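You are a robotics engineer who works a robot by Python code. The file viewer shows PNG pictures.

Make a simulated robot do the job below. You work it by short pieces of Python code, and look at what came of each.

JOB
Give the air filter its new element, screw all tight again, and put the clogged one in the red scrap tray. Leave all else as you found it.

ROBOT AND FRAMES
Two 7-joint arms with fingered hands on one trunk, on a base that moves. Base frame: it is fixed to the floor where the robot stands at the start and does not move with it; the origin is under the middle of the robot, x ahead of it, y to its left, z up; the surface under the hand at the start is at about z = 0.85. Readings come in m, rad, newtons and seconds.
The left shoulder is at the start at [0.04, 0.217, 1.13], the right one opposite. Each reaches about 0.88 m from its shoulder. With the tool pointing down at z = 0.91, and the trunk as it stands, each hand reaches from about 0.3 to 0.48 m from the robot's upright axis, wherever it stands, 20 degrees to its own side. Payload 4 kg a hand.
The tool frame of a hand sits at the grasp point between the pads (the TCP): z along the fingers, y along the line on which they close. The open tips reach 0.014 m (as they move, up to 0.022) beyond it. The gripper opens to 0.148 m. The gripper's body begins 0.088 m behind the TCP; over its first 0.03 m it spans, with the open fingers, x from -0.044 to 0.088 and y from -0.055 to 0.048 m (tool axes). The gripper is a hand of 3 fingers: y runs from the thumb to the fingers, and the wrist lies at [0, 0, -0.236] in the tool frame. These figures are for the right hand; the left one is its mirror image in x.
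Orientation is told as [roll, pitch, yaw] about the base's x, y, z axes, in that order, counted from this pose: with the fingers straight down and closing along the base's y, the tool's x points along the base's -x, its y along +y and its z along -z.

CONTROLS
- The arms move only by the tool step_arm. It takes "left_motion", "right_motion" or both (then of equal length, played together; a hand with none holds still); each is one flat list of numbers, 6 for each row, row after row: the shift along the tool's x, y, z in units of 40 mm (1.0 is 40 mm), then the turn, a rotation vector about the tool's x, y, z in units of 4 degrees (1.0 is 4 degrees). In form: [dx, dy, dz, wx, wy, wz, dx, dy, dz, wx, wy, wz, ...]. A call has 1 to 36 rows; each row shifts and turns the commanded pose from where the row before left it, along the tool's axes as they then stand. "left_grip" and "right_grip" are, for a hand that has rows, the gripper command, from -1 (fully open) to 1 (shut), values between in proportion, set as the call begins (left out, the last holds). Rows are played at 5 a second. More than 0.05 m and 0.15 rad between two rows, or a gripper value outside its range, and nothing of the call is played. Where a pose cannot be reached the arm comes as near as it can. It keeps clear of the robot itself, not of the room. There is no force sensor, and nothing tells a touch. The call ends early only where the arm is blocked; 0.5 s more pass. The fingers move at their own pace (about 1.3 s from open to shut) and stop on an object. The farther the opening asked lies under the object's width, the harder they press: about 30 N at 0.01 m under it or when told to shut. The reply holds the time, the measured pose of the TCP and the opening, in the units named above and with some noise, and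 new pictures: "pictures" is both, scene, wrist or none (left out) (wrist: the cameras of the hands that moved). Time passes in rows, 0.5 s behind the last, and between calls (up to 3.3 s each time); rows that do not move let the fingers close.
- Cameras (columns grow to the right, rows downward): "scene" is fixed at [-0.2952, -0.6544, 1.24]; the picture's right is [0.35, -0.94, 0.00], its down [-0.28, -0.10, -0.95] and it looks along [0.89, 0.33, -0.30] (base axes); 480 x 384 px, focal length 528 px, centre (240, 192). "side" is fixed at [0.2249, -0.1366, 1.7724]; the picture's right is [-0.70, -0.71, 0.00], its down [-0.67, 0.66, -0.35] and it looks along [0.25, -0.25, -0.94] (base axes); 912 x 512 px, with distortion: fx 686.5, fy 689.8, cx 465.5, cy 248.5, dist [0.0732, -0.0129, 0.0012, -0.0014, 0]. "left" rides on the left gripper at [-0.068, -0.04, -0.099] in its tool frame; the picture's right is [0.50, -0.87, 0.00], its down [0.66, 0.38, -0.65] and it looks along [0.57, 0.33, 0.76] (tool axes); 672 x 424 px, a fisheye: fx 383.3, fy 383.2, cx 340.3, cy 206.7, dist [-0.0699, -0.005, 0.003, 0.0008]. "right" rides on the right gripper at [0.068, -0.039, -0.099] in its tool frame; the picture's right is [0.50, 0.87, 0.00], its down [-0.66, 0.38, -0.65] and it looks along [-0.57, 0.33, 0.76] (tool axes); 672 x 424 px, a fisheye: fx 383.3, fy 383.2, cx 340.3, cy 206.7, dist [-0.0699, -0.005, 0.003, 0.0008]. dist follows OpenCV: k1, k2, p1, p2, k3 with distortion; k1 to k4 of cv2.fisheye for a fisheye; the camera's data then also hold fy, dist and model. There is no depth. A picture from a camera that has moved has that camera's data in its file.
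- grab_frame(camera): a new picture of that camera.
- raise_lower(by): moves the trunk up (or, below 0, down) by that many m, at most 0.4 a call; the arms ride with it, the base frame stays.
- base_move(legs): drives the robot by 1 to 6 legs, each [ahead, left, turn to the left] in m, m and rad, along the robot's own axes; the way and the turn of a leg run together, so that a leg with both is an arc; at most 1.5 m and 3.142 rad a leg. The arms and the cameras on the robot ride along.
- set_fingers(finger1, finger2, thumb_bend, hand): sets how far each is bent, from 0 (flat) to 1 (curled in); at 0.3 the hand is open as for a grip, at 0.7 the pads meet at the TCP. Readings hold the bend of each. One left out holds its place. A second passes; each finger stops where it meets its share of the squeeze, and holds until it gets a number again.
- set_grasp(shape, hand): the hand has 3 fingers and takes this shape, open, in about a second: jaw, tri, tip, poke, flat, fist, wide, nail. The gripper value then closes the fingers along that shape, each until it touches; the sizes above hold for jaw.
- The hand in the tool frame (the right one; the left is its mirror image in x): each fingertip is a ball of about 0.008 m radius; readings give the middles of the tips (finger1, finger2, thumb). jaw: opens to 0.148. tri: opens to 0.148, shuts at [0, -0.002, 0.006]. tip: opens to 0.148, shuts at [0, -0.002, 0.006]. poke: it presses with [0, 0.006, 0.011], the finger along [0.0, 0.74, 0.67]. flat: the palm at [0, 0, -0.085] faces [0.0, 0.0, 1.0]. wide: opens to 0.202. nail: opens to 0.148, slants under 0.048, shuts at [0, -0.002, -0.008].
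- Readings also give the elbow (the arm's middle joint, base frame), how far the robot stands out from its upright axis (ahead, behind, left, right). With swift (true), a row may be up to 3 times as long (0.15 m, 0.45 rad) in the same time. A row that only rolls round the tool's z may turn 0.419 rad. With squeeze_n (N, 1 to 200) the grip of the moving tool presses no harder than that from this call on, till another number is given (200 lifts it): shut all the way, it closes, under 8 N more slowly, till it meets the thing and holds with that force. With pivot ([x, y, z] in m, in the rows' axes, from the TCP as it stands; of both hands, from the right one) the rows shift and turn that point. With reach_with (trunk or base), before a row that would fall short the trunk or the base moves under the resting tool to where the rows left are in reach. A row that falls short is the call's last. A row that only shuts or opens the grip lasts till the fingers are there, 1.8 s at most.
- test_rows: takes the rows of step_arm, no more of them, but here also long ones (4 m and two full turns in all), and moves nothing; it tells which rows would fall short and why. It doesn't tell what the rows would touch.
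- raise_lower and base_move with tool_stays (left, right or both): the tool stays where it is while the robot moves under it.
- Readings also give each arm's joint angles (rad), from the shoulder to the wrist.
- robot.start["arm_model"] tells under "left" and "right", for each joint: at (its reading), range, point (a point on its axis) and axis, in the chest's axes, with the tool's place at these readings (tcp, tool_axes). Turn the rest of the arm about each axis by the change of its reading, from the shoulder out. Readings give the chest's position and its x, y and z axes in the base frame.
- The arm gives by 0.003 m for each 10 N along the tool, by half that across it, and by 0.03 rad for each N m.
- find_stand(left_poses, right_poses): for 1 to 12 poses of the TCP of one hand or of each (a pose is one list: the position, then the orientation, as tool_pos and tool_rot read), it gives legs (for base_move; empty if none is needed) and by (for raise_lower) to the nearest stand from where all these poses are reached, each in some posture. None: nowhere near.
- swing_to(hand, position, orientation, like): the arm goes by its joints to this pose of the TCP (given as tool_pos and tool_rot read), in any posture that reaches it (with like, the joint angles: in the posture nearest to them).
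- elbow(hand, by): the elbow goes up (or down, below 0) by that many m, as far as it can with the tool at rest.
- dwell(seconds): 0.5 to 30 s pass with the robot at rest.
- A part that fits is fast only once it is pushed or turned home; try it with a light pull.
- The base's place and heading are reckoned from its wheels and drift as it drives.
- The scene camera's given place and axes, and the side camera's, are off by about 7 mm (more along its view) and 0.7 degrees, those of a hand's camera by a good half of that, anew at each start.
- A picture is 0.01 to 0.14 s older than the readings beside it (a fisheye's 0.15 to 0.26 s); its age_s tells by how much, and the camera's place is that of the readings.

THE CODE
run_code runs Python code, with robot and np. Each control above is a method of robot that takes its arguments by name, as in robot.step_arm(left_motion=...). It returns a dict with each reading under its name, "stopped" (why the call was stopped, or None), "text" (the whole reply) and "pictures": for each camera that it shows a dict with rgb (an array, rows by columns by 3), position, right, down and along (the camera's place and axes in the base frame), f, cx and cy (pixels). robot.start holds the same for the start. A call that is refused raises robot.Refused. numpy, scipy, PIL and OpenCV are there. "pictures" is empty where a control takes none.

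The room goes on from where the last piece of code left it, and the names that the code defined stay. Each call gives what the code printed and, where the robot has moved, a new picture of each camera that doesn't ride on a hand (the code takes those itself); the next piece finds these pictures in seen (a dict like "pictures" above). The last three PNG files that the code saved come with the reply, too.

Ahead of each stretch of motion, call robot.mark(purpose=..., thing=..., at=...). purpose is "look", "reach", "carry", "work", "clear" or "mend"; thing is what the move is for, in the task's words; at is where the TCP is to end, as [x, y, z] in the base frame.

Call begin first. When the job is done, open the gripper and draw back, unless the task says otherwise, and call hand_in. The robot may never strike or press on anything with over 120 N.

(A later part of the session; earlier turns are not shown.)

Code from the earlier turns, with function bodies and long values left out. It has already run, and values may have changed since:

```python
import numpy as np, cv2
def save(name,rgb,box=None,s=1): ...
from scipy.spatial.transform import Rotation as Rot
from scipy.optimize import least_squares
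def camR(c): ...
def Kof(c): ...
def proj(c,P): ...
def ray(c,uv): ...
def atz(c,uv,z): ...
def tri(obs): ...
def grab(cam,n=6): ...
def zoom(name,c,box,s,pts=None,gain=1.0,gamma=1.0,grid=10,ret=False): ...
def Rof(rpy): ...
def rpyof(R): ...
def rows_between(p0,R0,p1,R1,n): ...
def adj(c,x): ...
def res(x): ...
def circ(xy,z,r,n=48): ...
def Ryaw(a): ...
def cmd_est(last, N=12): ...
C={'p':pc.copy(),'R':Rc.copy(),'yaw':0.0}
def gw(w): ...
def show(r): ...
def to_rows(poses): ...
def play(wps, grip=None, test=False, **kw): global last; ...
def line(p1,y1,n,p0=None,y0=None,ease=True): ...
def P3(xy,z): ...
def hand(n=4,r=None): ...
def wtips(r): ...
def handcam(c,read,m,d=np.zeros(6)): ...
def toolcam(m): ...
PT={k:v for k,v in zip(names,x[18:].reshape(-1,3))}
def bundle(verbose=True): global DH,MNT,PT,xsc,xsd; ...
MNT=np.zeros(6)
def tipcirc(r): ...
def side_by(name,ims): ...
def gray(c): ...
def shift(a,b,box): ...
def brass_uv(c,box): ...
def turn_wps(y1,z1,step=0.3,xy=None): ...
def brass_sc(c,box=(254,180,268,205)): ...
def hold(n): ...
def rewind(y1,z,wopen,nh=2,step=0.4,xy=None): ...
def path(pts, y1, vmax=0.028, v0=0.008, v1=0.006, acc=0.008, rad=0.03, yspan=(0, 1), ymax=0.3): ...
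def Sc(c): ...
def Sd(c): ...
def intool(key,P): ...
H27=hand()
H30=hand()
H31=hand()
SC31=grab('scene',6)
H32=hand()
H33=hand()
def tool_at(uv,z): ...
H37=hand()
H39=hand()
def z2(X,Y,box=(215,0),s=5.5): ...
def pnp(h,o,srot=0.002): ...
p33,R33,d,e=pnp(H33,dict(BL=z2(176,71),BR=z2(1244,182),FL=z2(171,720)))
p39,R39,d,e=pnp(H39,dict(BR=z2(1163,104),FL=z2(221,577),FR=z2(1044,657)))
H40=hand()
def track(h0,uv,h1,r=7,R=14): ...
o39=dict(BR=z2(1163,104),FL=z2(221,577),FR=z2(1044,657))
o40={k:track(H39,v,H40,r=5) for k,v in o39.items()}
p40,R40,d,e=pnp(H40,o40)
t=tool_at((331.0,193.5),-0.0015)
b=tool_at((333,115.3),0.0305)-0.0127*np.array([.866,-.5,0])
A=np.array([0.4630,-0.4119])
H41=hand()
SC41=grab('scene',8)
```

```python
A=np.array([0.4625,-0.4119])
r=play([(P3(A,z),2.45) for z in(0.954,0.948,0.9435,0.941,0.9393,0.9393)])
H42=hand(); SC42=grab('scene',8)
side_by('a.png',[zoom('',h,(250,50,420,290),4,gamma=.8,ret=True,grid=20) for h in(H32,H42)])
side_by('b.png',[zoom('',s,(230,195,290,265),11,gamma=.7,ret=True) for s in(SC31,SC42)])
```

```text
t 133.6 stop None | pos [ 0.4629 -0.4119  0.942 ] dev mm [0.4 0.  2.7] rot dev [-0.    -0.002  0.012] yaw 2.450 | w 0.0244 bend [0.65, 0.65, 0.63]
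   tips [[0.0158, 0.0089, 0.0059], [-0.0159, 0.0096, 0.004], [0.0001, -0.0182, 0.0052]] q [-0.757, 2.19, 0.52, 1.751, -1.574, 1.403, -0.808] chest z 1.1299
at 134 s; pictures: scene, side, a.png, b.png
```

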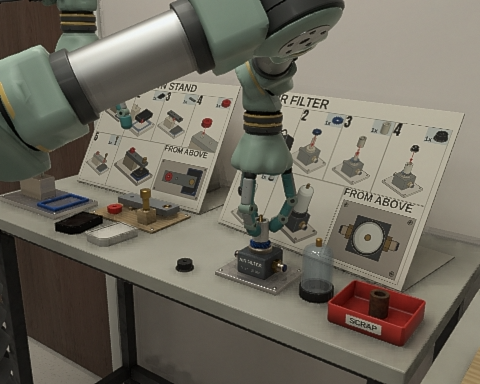

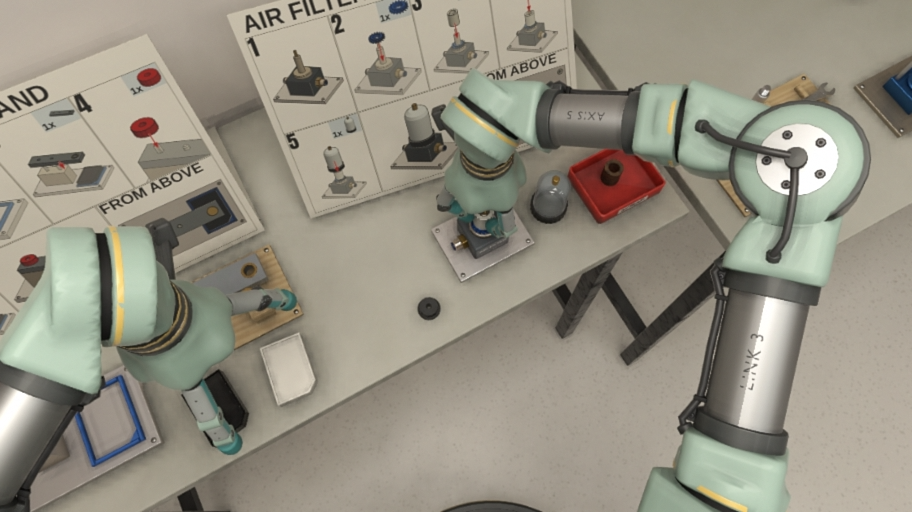

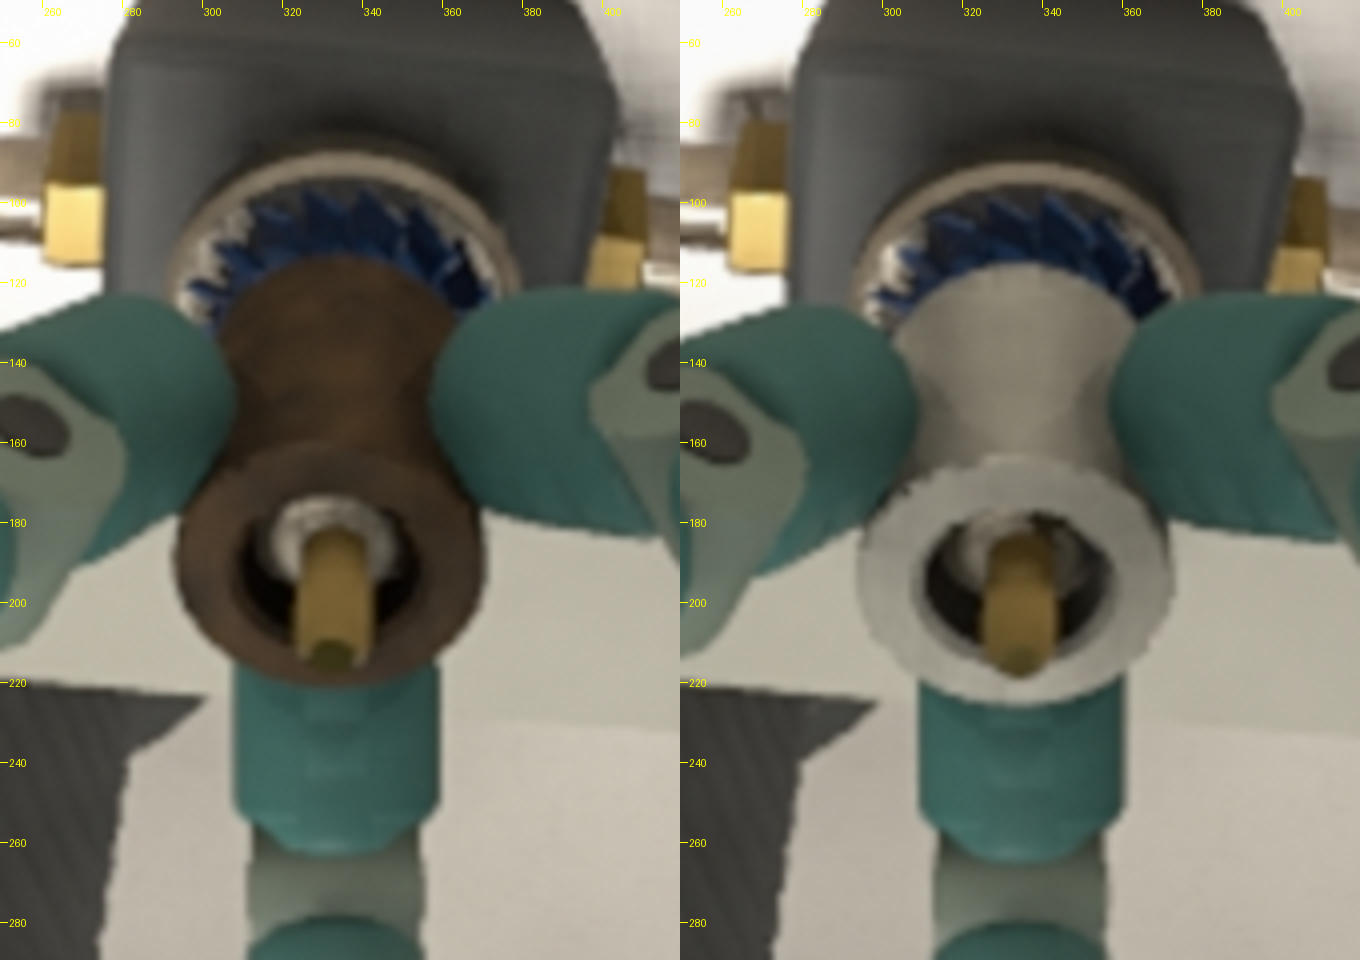

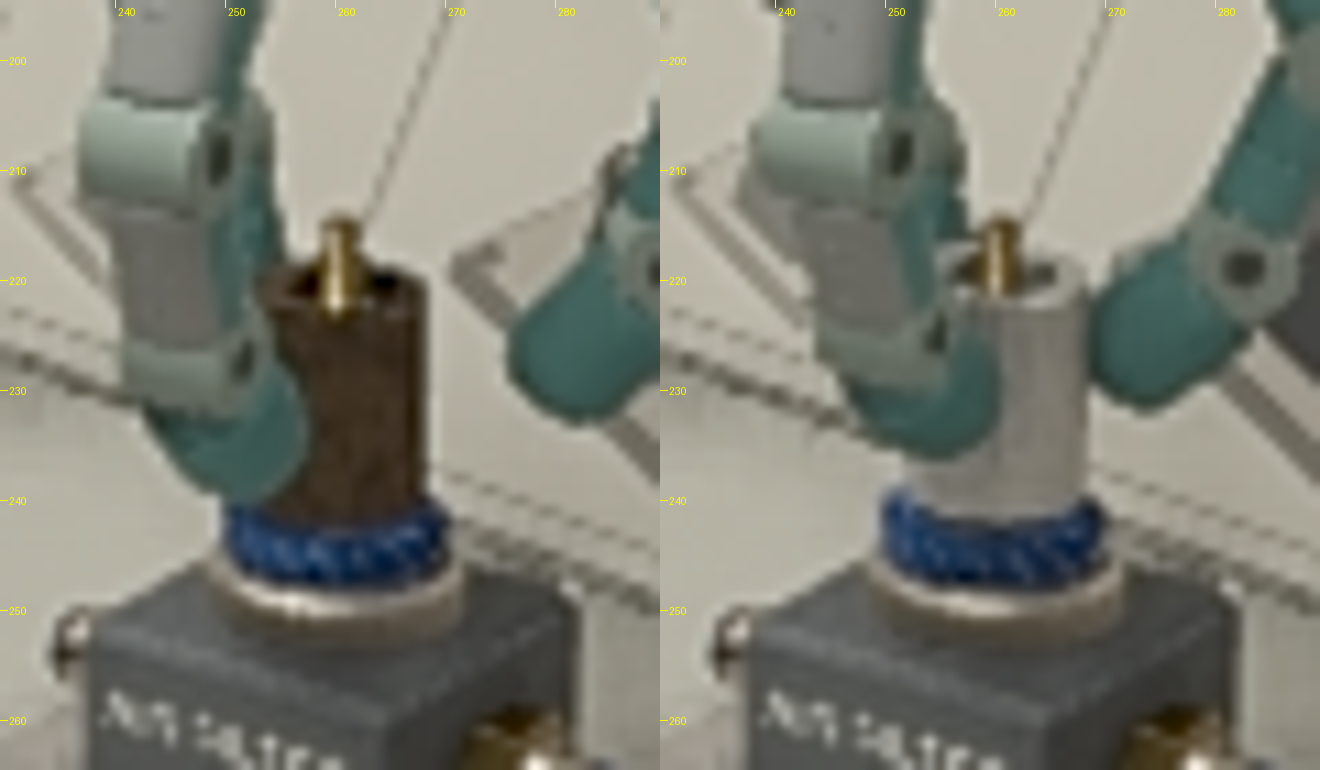

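```python
r=play([(P3(A,z),2.45) for z in(0.938,0.9368,0.9368)])
SC43=grab('scene',8)
robot.mark(purpose='clear',thing='new filter element',at=[A[0],A[1],0.985])
r=play(hold(3),grip=gw(0.046))
H44=hand(); SC44=grab('scene',8)
side_by('a.png',[zoom('',h,(250,50,420,290),4,gamma=.8,ret=True,grid=20) for h in(H31,H44)])
side_by('b.png',[zoom('',s,(240,205,280,255),11,gamma=.7,ret=True) for s in(SC31,SC43,SC44)])
```

```text
t 134.2 stop None | pos [ 0.4628 -0.4105  0.9411] dev mm [0.3 1.4 4.3] rot dev [-0.    -0.002  0.012] yaw 2.450 | w 0.0245 bend [0.65, 0.65, 0.63]
   tips [[0.0158, 0.0089, 0.0059], [-0.0159, 0.0096, 0.004], [0.0001, -0.0182, 0.0052]] q [-0.761, 2.189, 0.52, 1.754, -1.576, 1.398, -0.803] chest z 1.1299
t 135.8 stop None | pos [ 0.4624 -0.4107  0.9392] dev mm [-0.1  1.2  2.4] rot dev [-0.    -0.002  0.012] yaw 2.450 | w 0.0463 bend [0.57, 0.58, 0.58]
   tips [[0.0265, 0.0162, 0.0059], [-0.0271, 0.0153, 0.0059], [0.0, -0.0305, 0.0063]] q [-0.763, 2.187, 0.52, 1.754, -1.576, 1.395, -0.801] chest z 1.1291
at 136 s; pictures: scene, side, a.png, b.png
```

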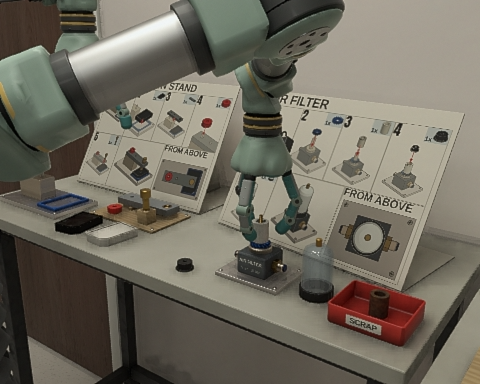

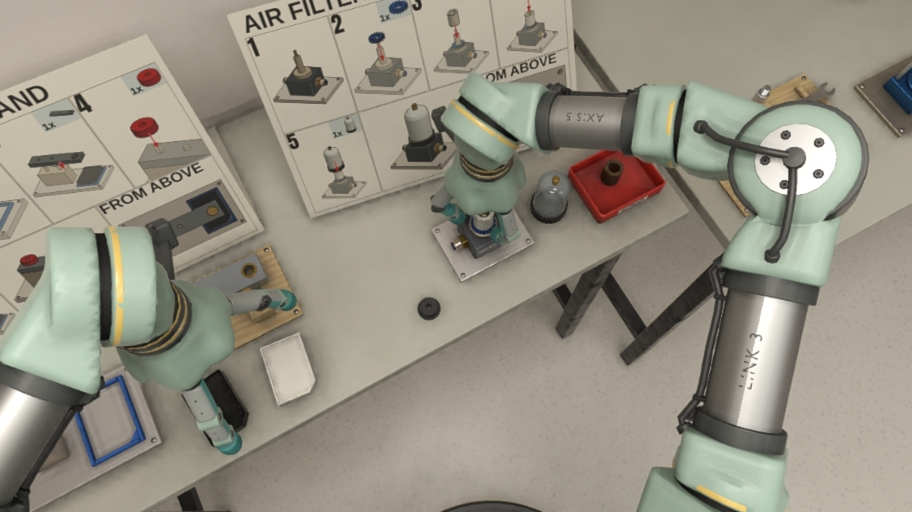

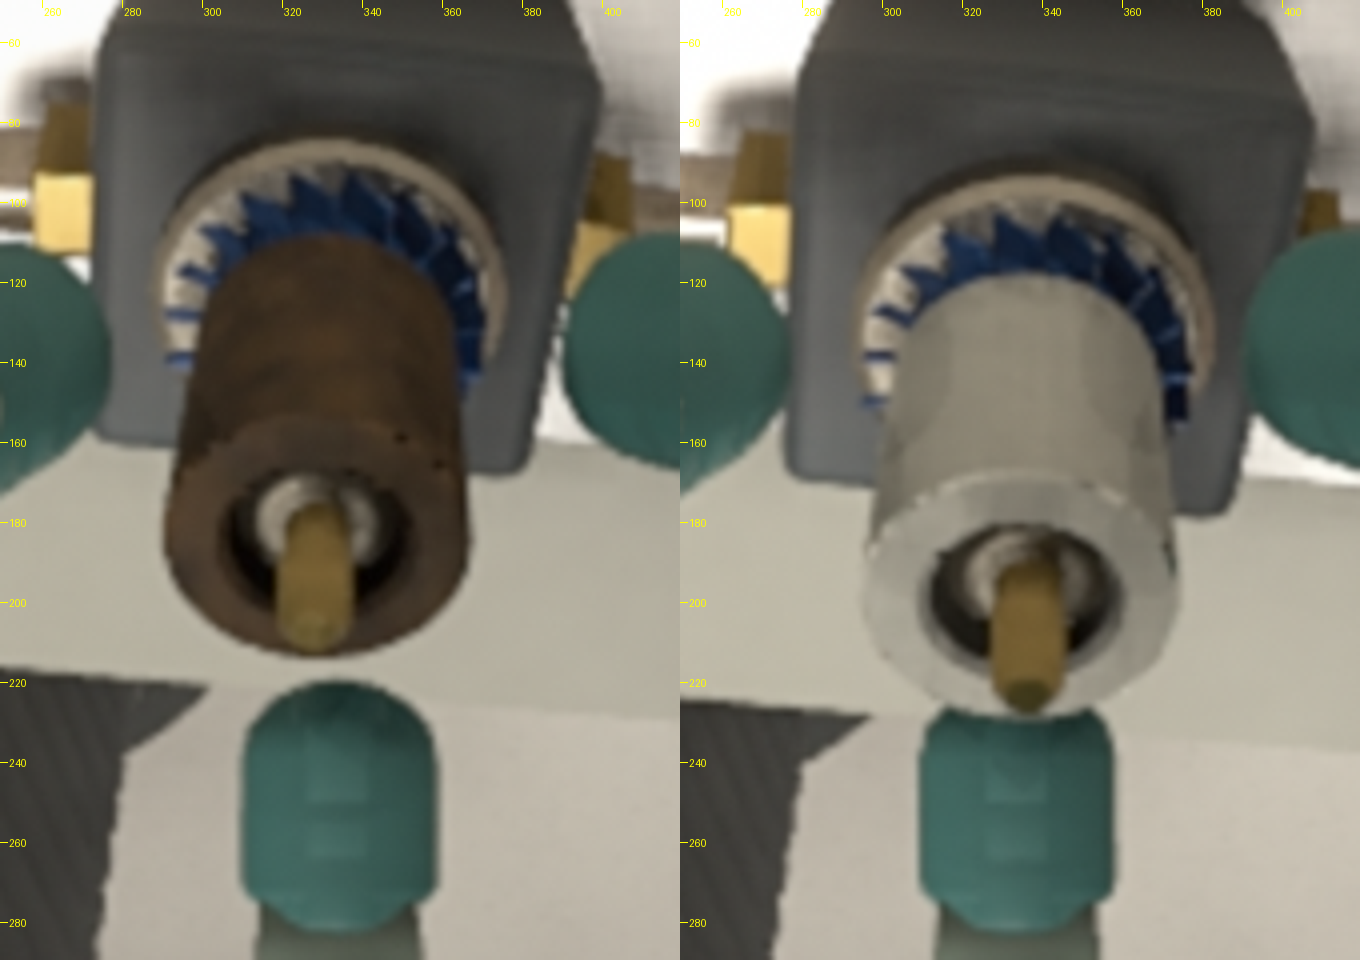

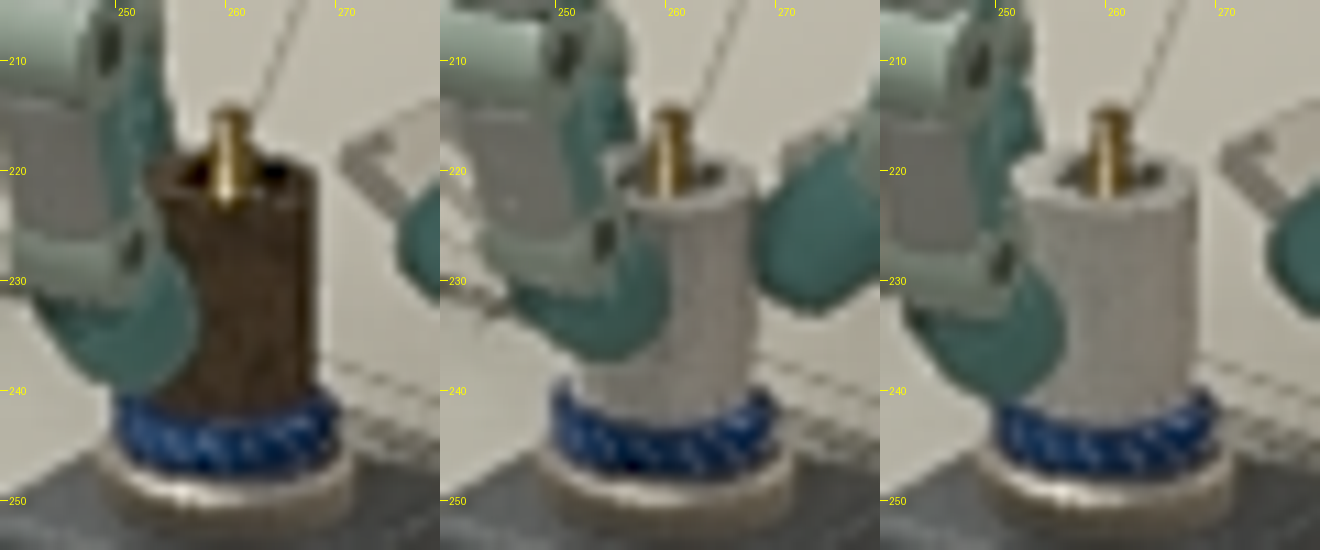

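```python
SD44=grab('side',6)
g=gray(SD44)[292:324,412:446]; w=np.clip(110-g,0,40); v,u=np.mgrid[292:324,412:446]; uv=np.array([(w*u).sum(),(w*v).sum()])/w.sum()
print(uv,atz(Sd(SD44),uv,0.856), atz(handcam(H37,H37['read'],MNT),(382.0,268.7),0.8635))
NW=np.array([0.4395,-0.2858])
robot.mark(purpose='reach',thing='black nut',at=[NW[0],NW[1],0.866])
wp=path([P3(A,0.992),P3(NW,0.985),P3(NW,0.885)],4.3,rad=[0.015,0.06],yspan=(0.02,0.95),acc=0.007,v0=0.008,v1=0.004,ymax=0.14)
print(np.array([np.r_[p,y] for p,y in wp]).round(3)); t=play(wp+[(P3(NW,0.864),4.3)],test=True); print(t)
assert 'every row' in t
r=play(wp+[wp[-1]])
H45=hand()
zoom('a.png',H45,(200,30,470,300),4.5,grid=20,gamma=.7)
```

```text
[428.57373499 308.29909909] [[ 0.43834089 -0.28483096  0.856     ]] [[ 0.43992493 -0.28337984  0.8635    ]]
[[ 0.462 -0.412  0.948  2.474]
 [ 0.462 -0.412  0.965  2.562]
 [ 0.462 -0.411  0.985  2.694]
 [ 0.46  -0.396  0.991  2.828]
 [ 0.457 -0.381  0.99   2.961]
 [ 0.454 -0.367  0.989  3.095]
 [ 0.452 -0.353  0.989  3.228]
 [ 0.449 -0.339  0.988  3.361]
 [ 0.447 -0.326  0.985  3.495]
 [ 0.445 -0.313  0.98   3.628]
 [ 0.442 -0.302  0.972  3.761]
 [ 0.441 -0.293  0.96   3.895]
 [ 0.44  -0.288  0.944  4.028]
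 [ 0.44  -0.286  0.925  4.162]
 [ 0.44  -0.286  0.905  4.268]
 [ 0.44  -0.286  0.892  4.3  ]
 [ 0.44  -0.286  0.885  4.3  ]]
every row is in reach
right fingertips at the last pose, as now bent (base frame): [[0.465, -0.267, 0.861], [0.443, -0.316, 0.86], [0.411, -0.274, 0.86]]
t 139.6 stop None | pos [ 0.4402 -0.2852  0.8864] dev mm [0.7 0.6 1.4] rot dev [-0.    -0.001  0.014] yaw 4.300 | w 0.0463 bend [0.57, 0.58, 0.58]
   tips [[0.0265, 0.0162, 0.0059], [-0.0271, 0.0153, 0.0059], [0.0, -0.0305, 0.0063]] q [-0.953, 2.356, 0.654, 2.016, -1.662, 1.18, -2.098] chest z 1.1297
at 140 s; pictures: scene, side, a.png
```

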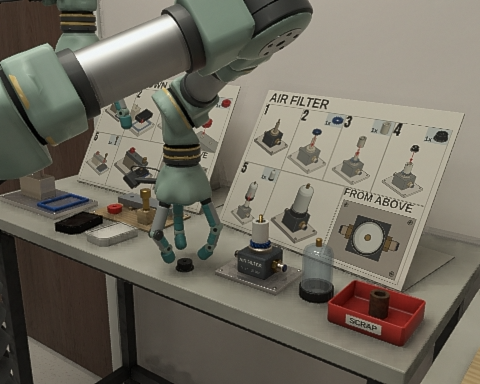

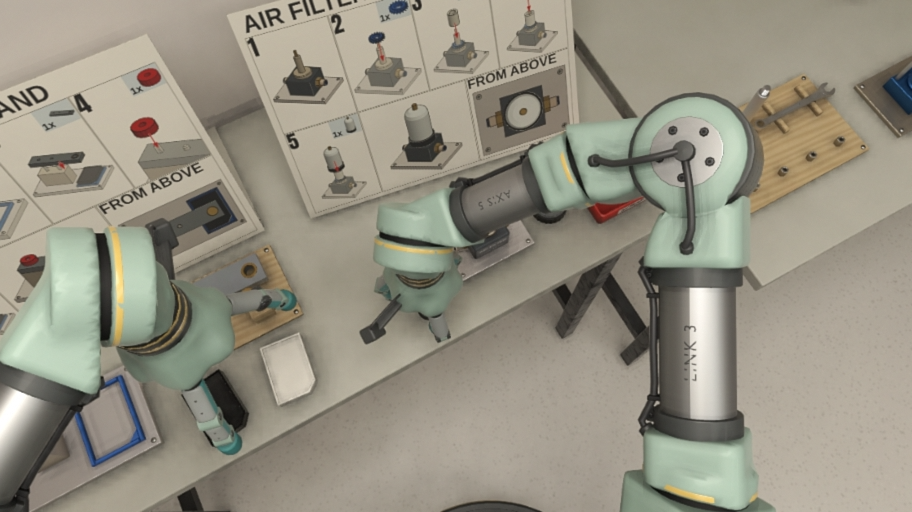

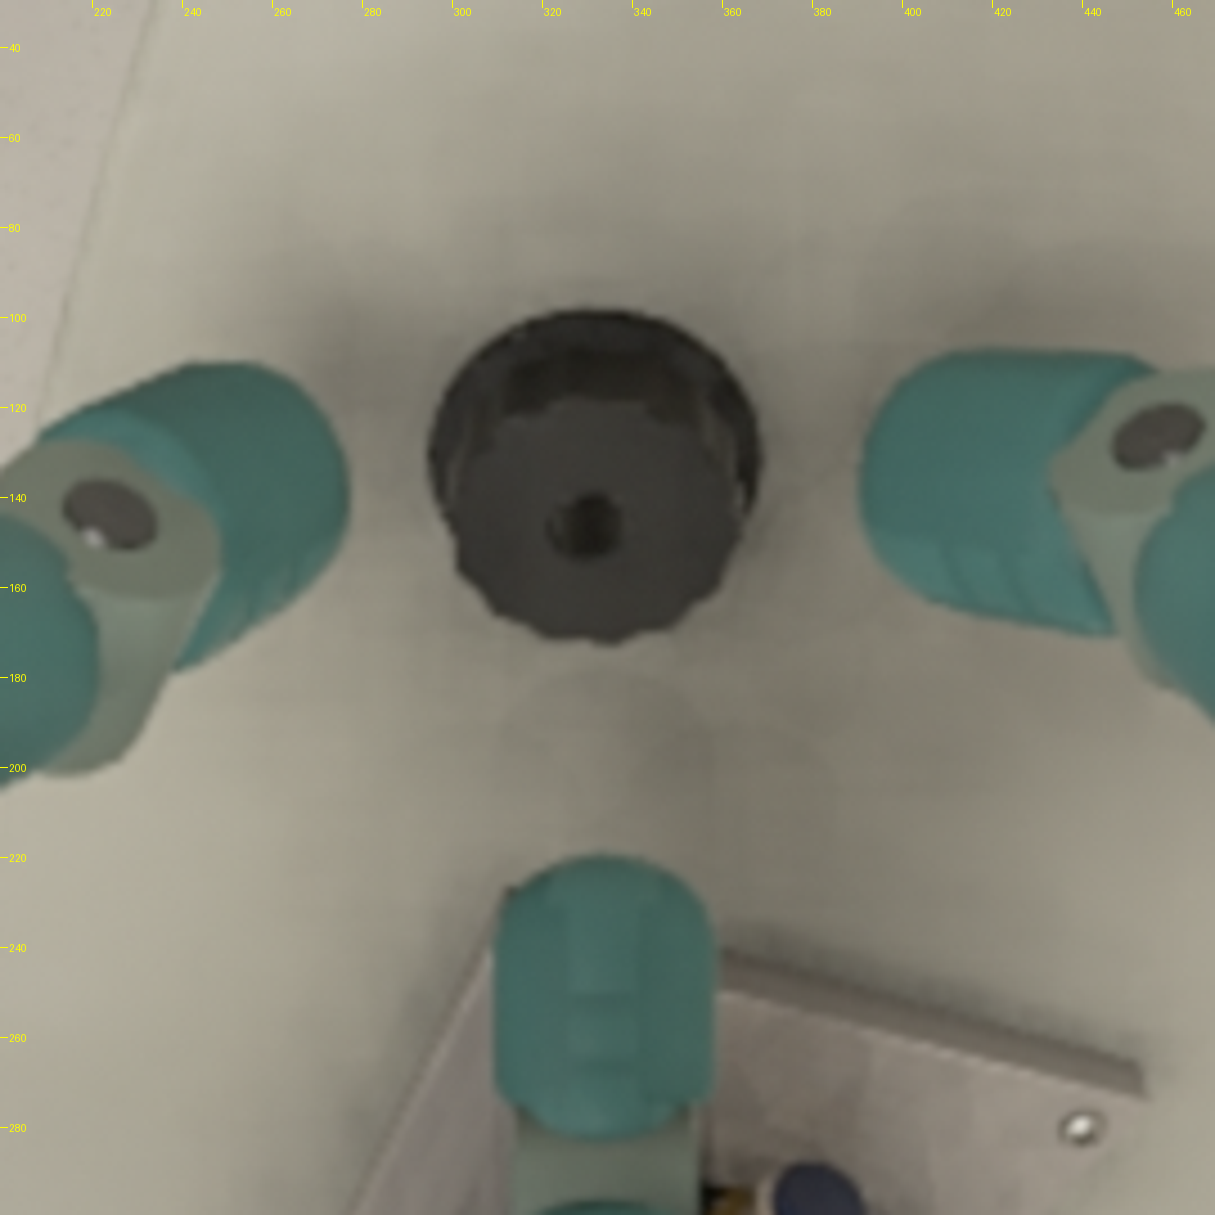

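```python
q=tool_at((330.5,145.5),0.023); off=C['R']@q; print(q.round(4),off.round(4))
NW2=C['p'][:2]+off[:2]
wp=line(P3(NW2,0.8642),4.3,4)
r=play(wp+[wp[-1]],grip=gw(0.040))
H46=hand(); SC46=grab('scene',8)
side_by('a.png',[zoom('',h,(250,50,420,290),4,gamma=.6,ret=True,grid=20) for h in(H30,H46)])
zoom('b.png',SC46,(150,210,240,290),10,gamma=.6)
```

```text
[ 0.0011 -0.0023  0.023 ] [-0.0017  0.0019 -0.023 ]
t 140.8 stop None | pos [ 0.4374 -0.2826  0.8671] dev mm [-0.4  1.3  2.9] rot dev [-0.    -0.001  0.012] yaw 4.300 | w 0.0394 bend [0.59, 0.59, 0.6]
   tips [[0.0239, 0.014, 0.0063], [-0.0241, 0.0143, 0.0049], [-0.0004, -0.0277, 0.0059]] q [-1.005, 2.353, 0.665, 2.026, -1.712, 1.155, -2.049] chest z 1.1293
at 141 s; pictures: scene, side, a.png, b.png
```

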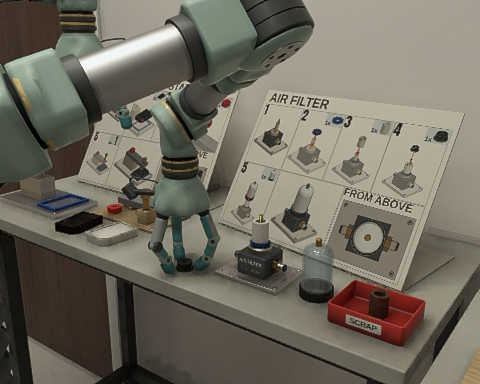

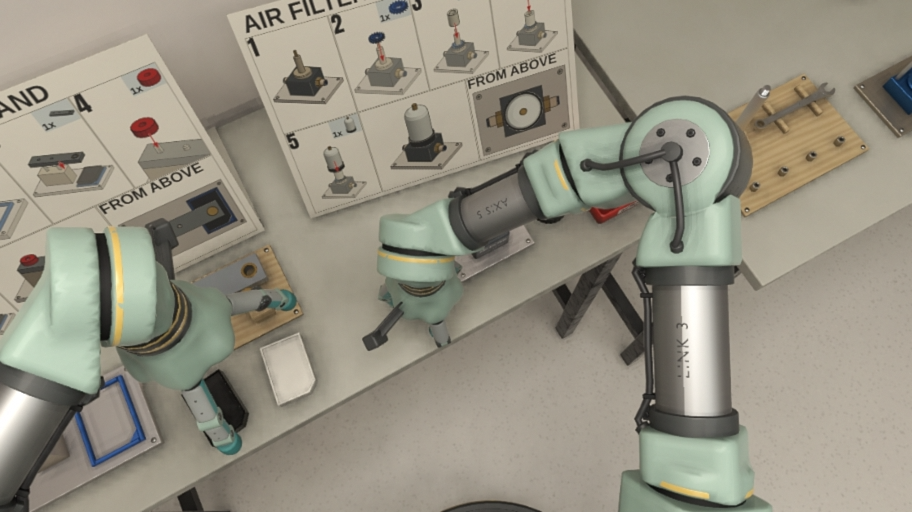

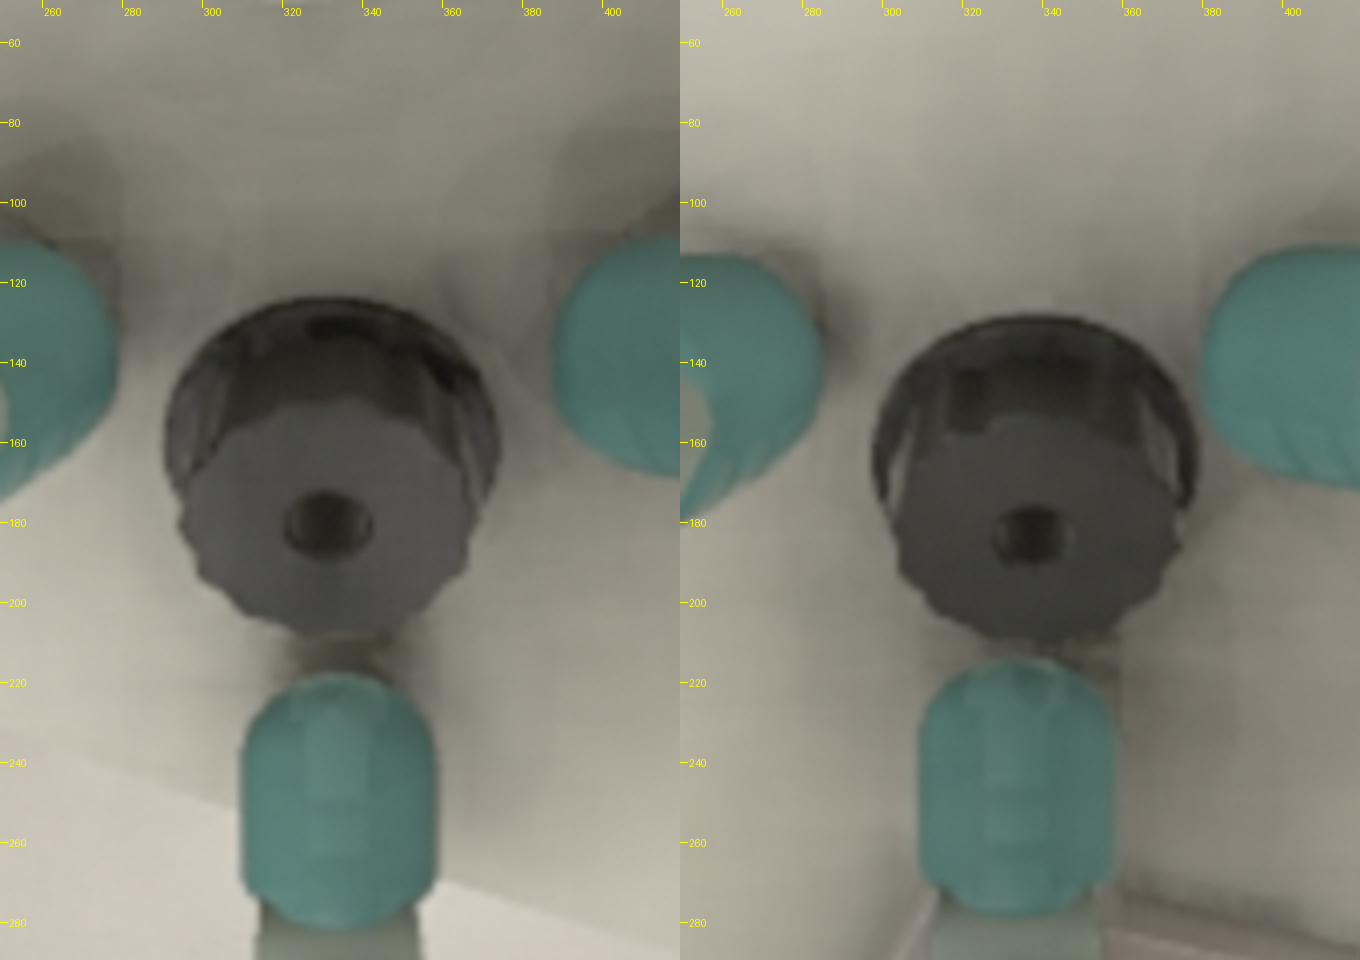

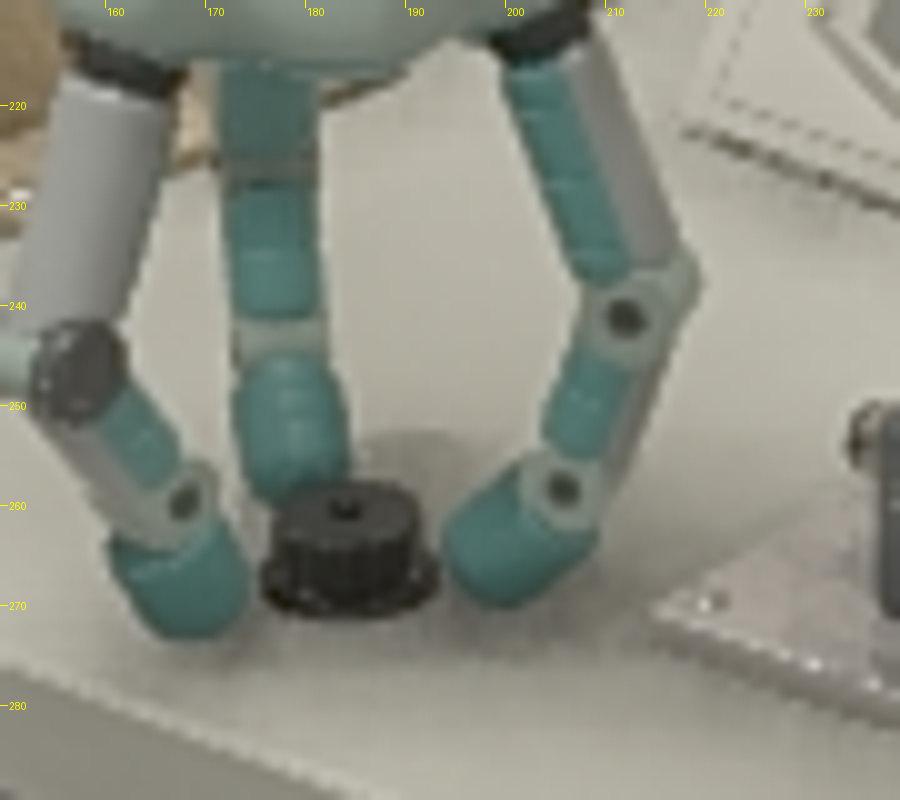

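```python
NW3=C['p'][:2]+np.array([0.0012,-0.0008])
r=play([(P3(NW3,0.8622),4.3)]*6,grip=1.0,squeeze_n=20); tipcirc(r)
H47=hand(); SC47=grab('scene',8)
side_by('a.png',[zoom('',h,(250,50,420,290),4,gamma=.6,ret=True,grid=20) for h in(H27,H47)])
zoom('b.png',SC47,(150,210,240,290),10,gamma=.6)
```

```text
t 142.4 stop None | pos [ 0.4378 -0.2837  0.8663] dev mm [-1.2  1.   4.1] rot dev [-0.    -0.001  0.012] yaw 4.300 | w 0.0227 bend [0.65, 0.64, 0.65]
   tips [[0.0157, 0.009, 0.0052], [-0.0174, 0.0103, 0.0055], [0.0001, -0.016, 0.0048]] q [-1.009, 2.353, 0.665, 2.021, -1.712, 1.152, -2.053] chest z 1.1293
   tip circle centre (tool mm) [-1.1  2.1] r 18.2 world [ 0.4393 -0.2856  0.8611]
at 142 s; pictures: scene, side, a.png, b.png
```

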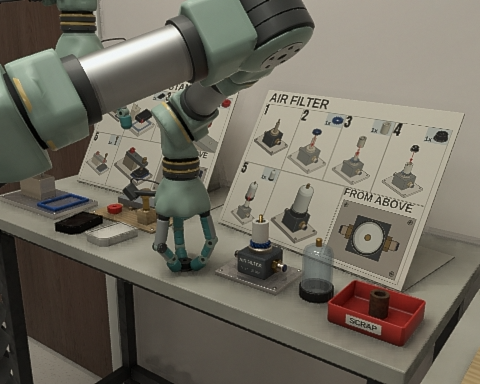

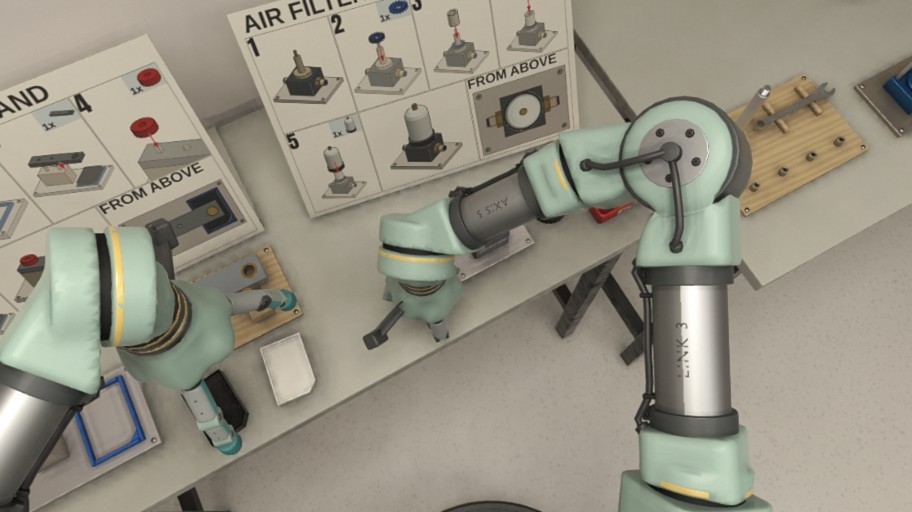

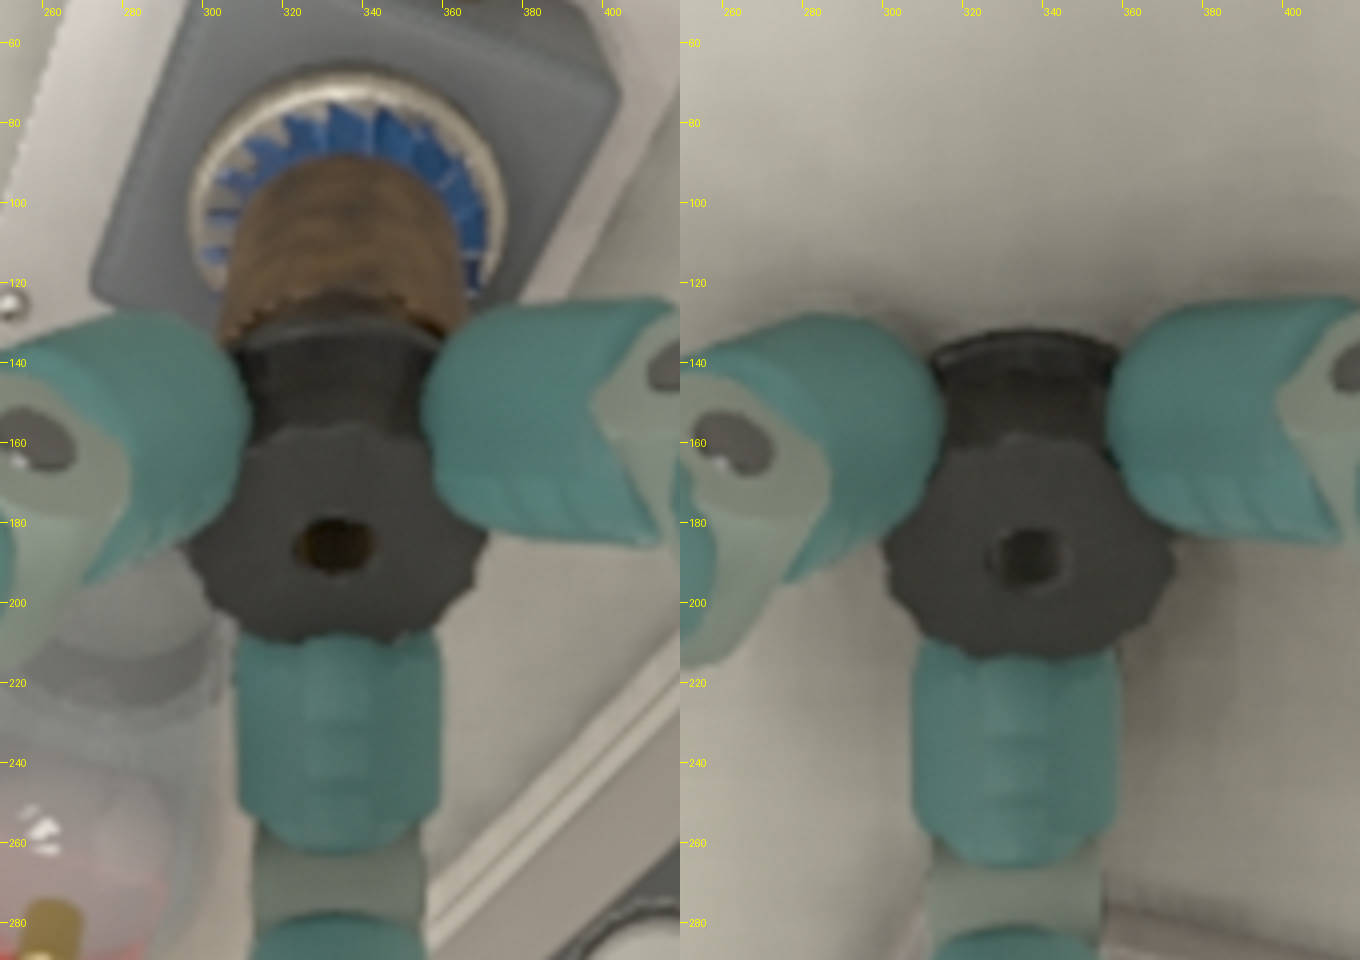

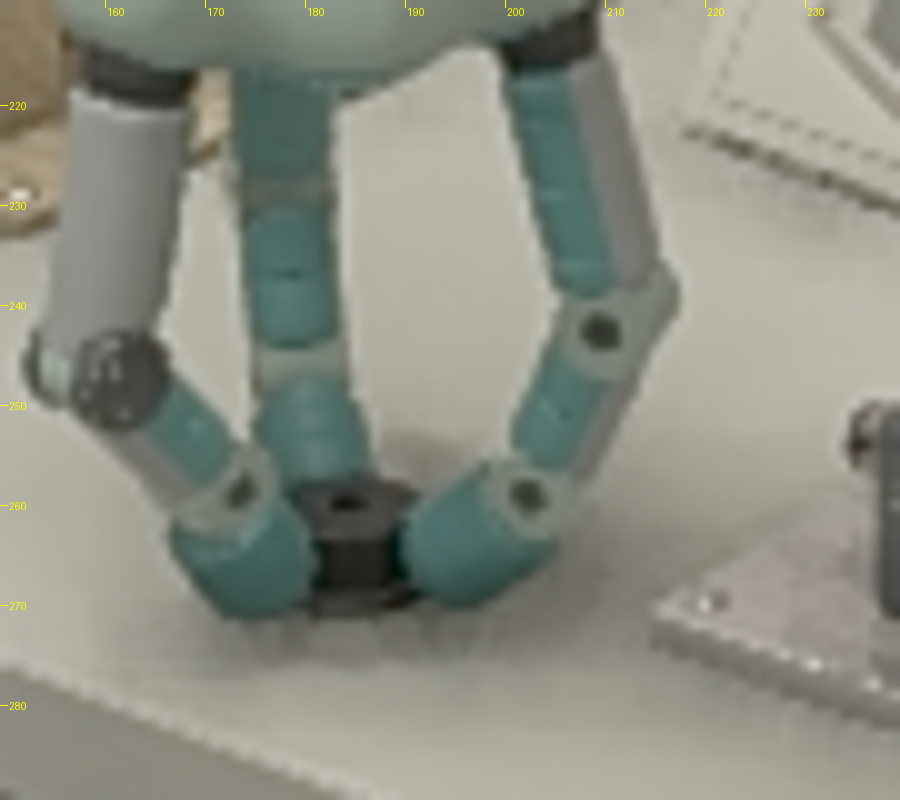

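```python
A=np.array([0.4610,-0.4115])
robot.mark(purpose='carry',thing='black nut',at=[A[0],A[1],0.964])
wp=path([P3(C['p'],0.985),P3(A,0.99),P3(A,0.9725)],4.3,rad=[0.06,0.014],acc=0.006,v0=0.006,v1=0.003)
print(np.array([p for p,y in wp]).round(3))
r=play(wp+[wp[-1]]); tipcirc(r)
H48=hand(); SC48=grab('scene',8)
zoom('a.png',H48,(215,0,455,240),5,gamma=.7,grid=10)
zoom('b.png',H27,(215,0,455,240),5,gamma=.7,grid=10)
zoom('c.png',SC48,(235,185,290,255),14,gamma=.6)
```

```text
[[ 0.439 -0.285  0.871]
 [ 0.439 -0.285  0.886]
 [ 0.439 -0.285  0.907]
 [ 0.439 -0.285  0.933]
 [ 0.44  -0.292  0.96 ]
 [ 0.444 -0.311  0.979]
 [ 0.448 -0.337  0.987]
 [ 0.453 -0.365  0.988]
 [ 0.457 -0.388  0.989]
 [ 0.46  -0.406  0.988]
 [ 0.461 -0.411  0.978]
 [ 0.461 -0.412  0.972]]
t 145.3 stop None | pos [ 0.4615 -0.4121  0.9735] dev mm [ 0.5 -0.6  1. ] rot dev [-0.    -0.001  0.012] yaw 4.300 | w 0.0225 bend [0.65, 0.64, 0.65]
   tips [[0.0157, 0.009, 0.0052], [-0.0173, 0.0093, 0.0048], [0.0001, -0.016, 0.0048]] q [-0.693, 2.19, 0.536, 1.737, -1.576, 1.499, -2.71] chest z 1.1277
   tip circle centre (tool mm) [-0.9  2. ] r 18.0 world [ 0.463  -0.4137  0.9686]
at 145 s; pictures: scene, side, a.png, b.png, c.png
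```

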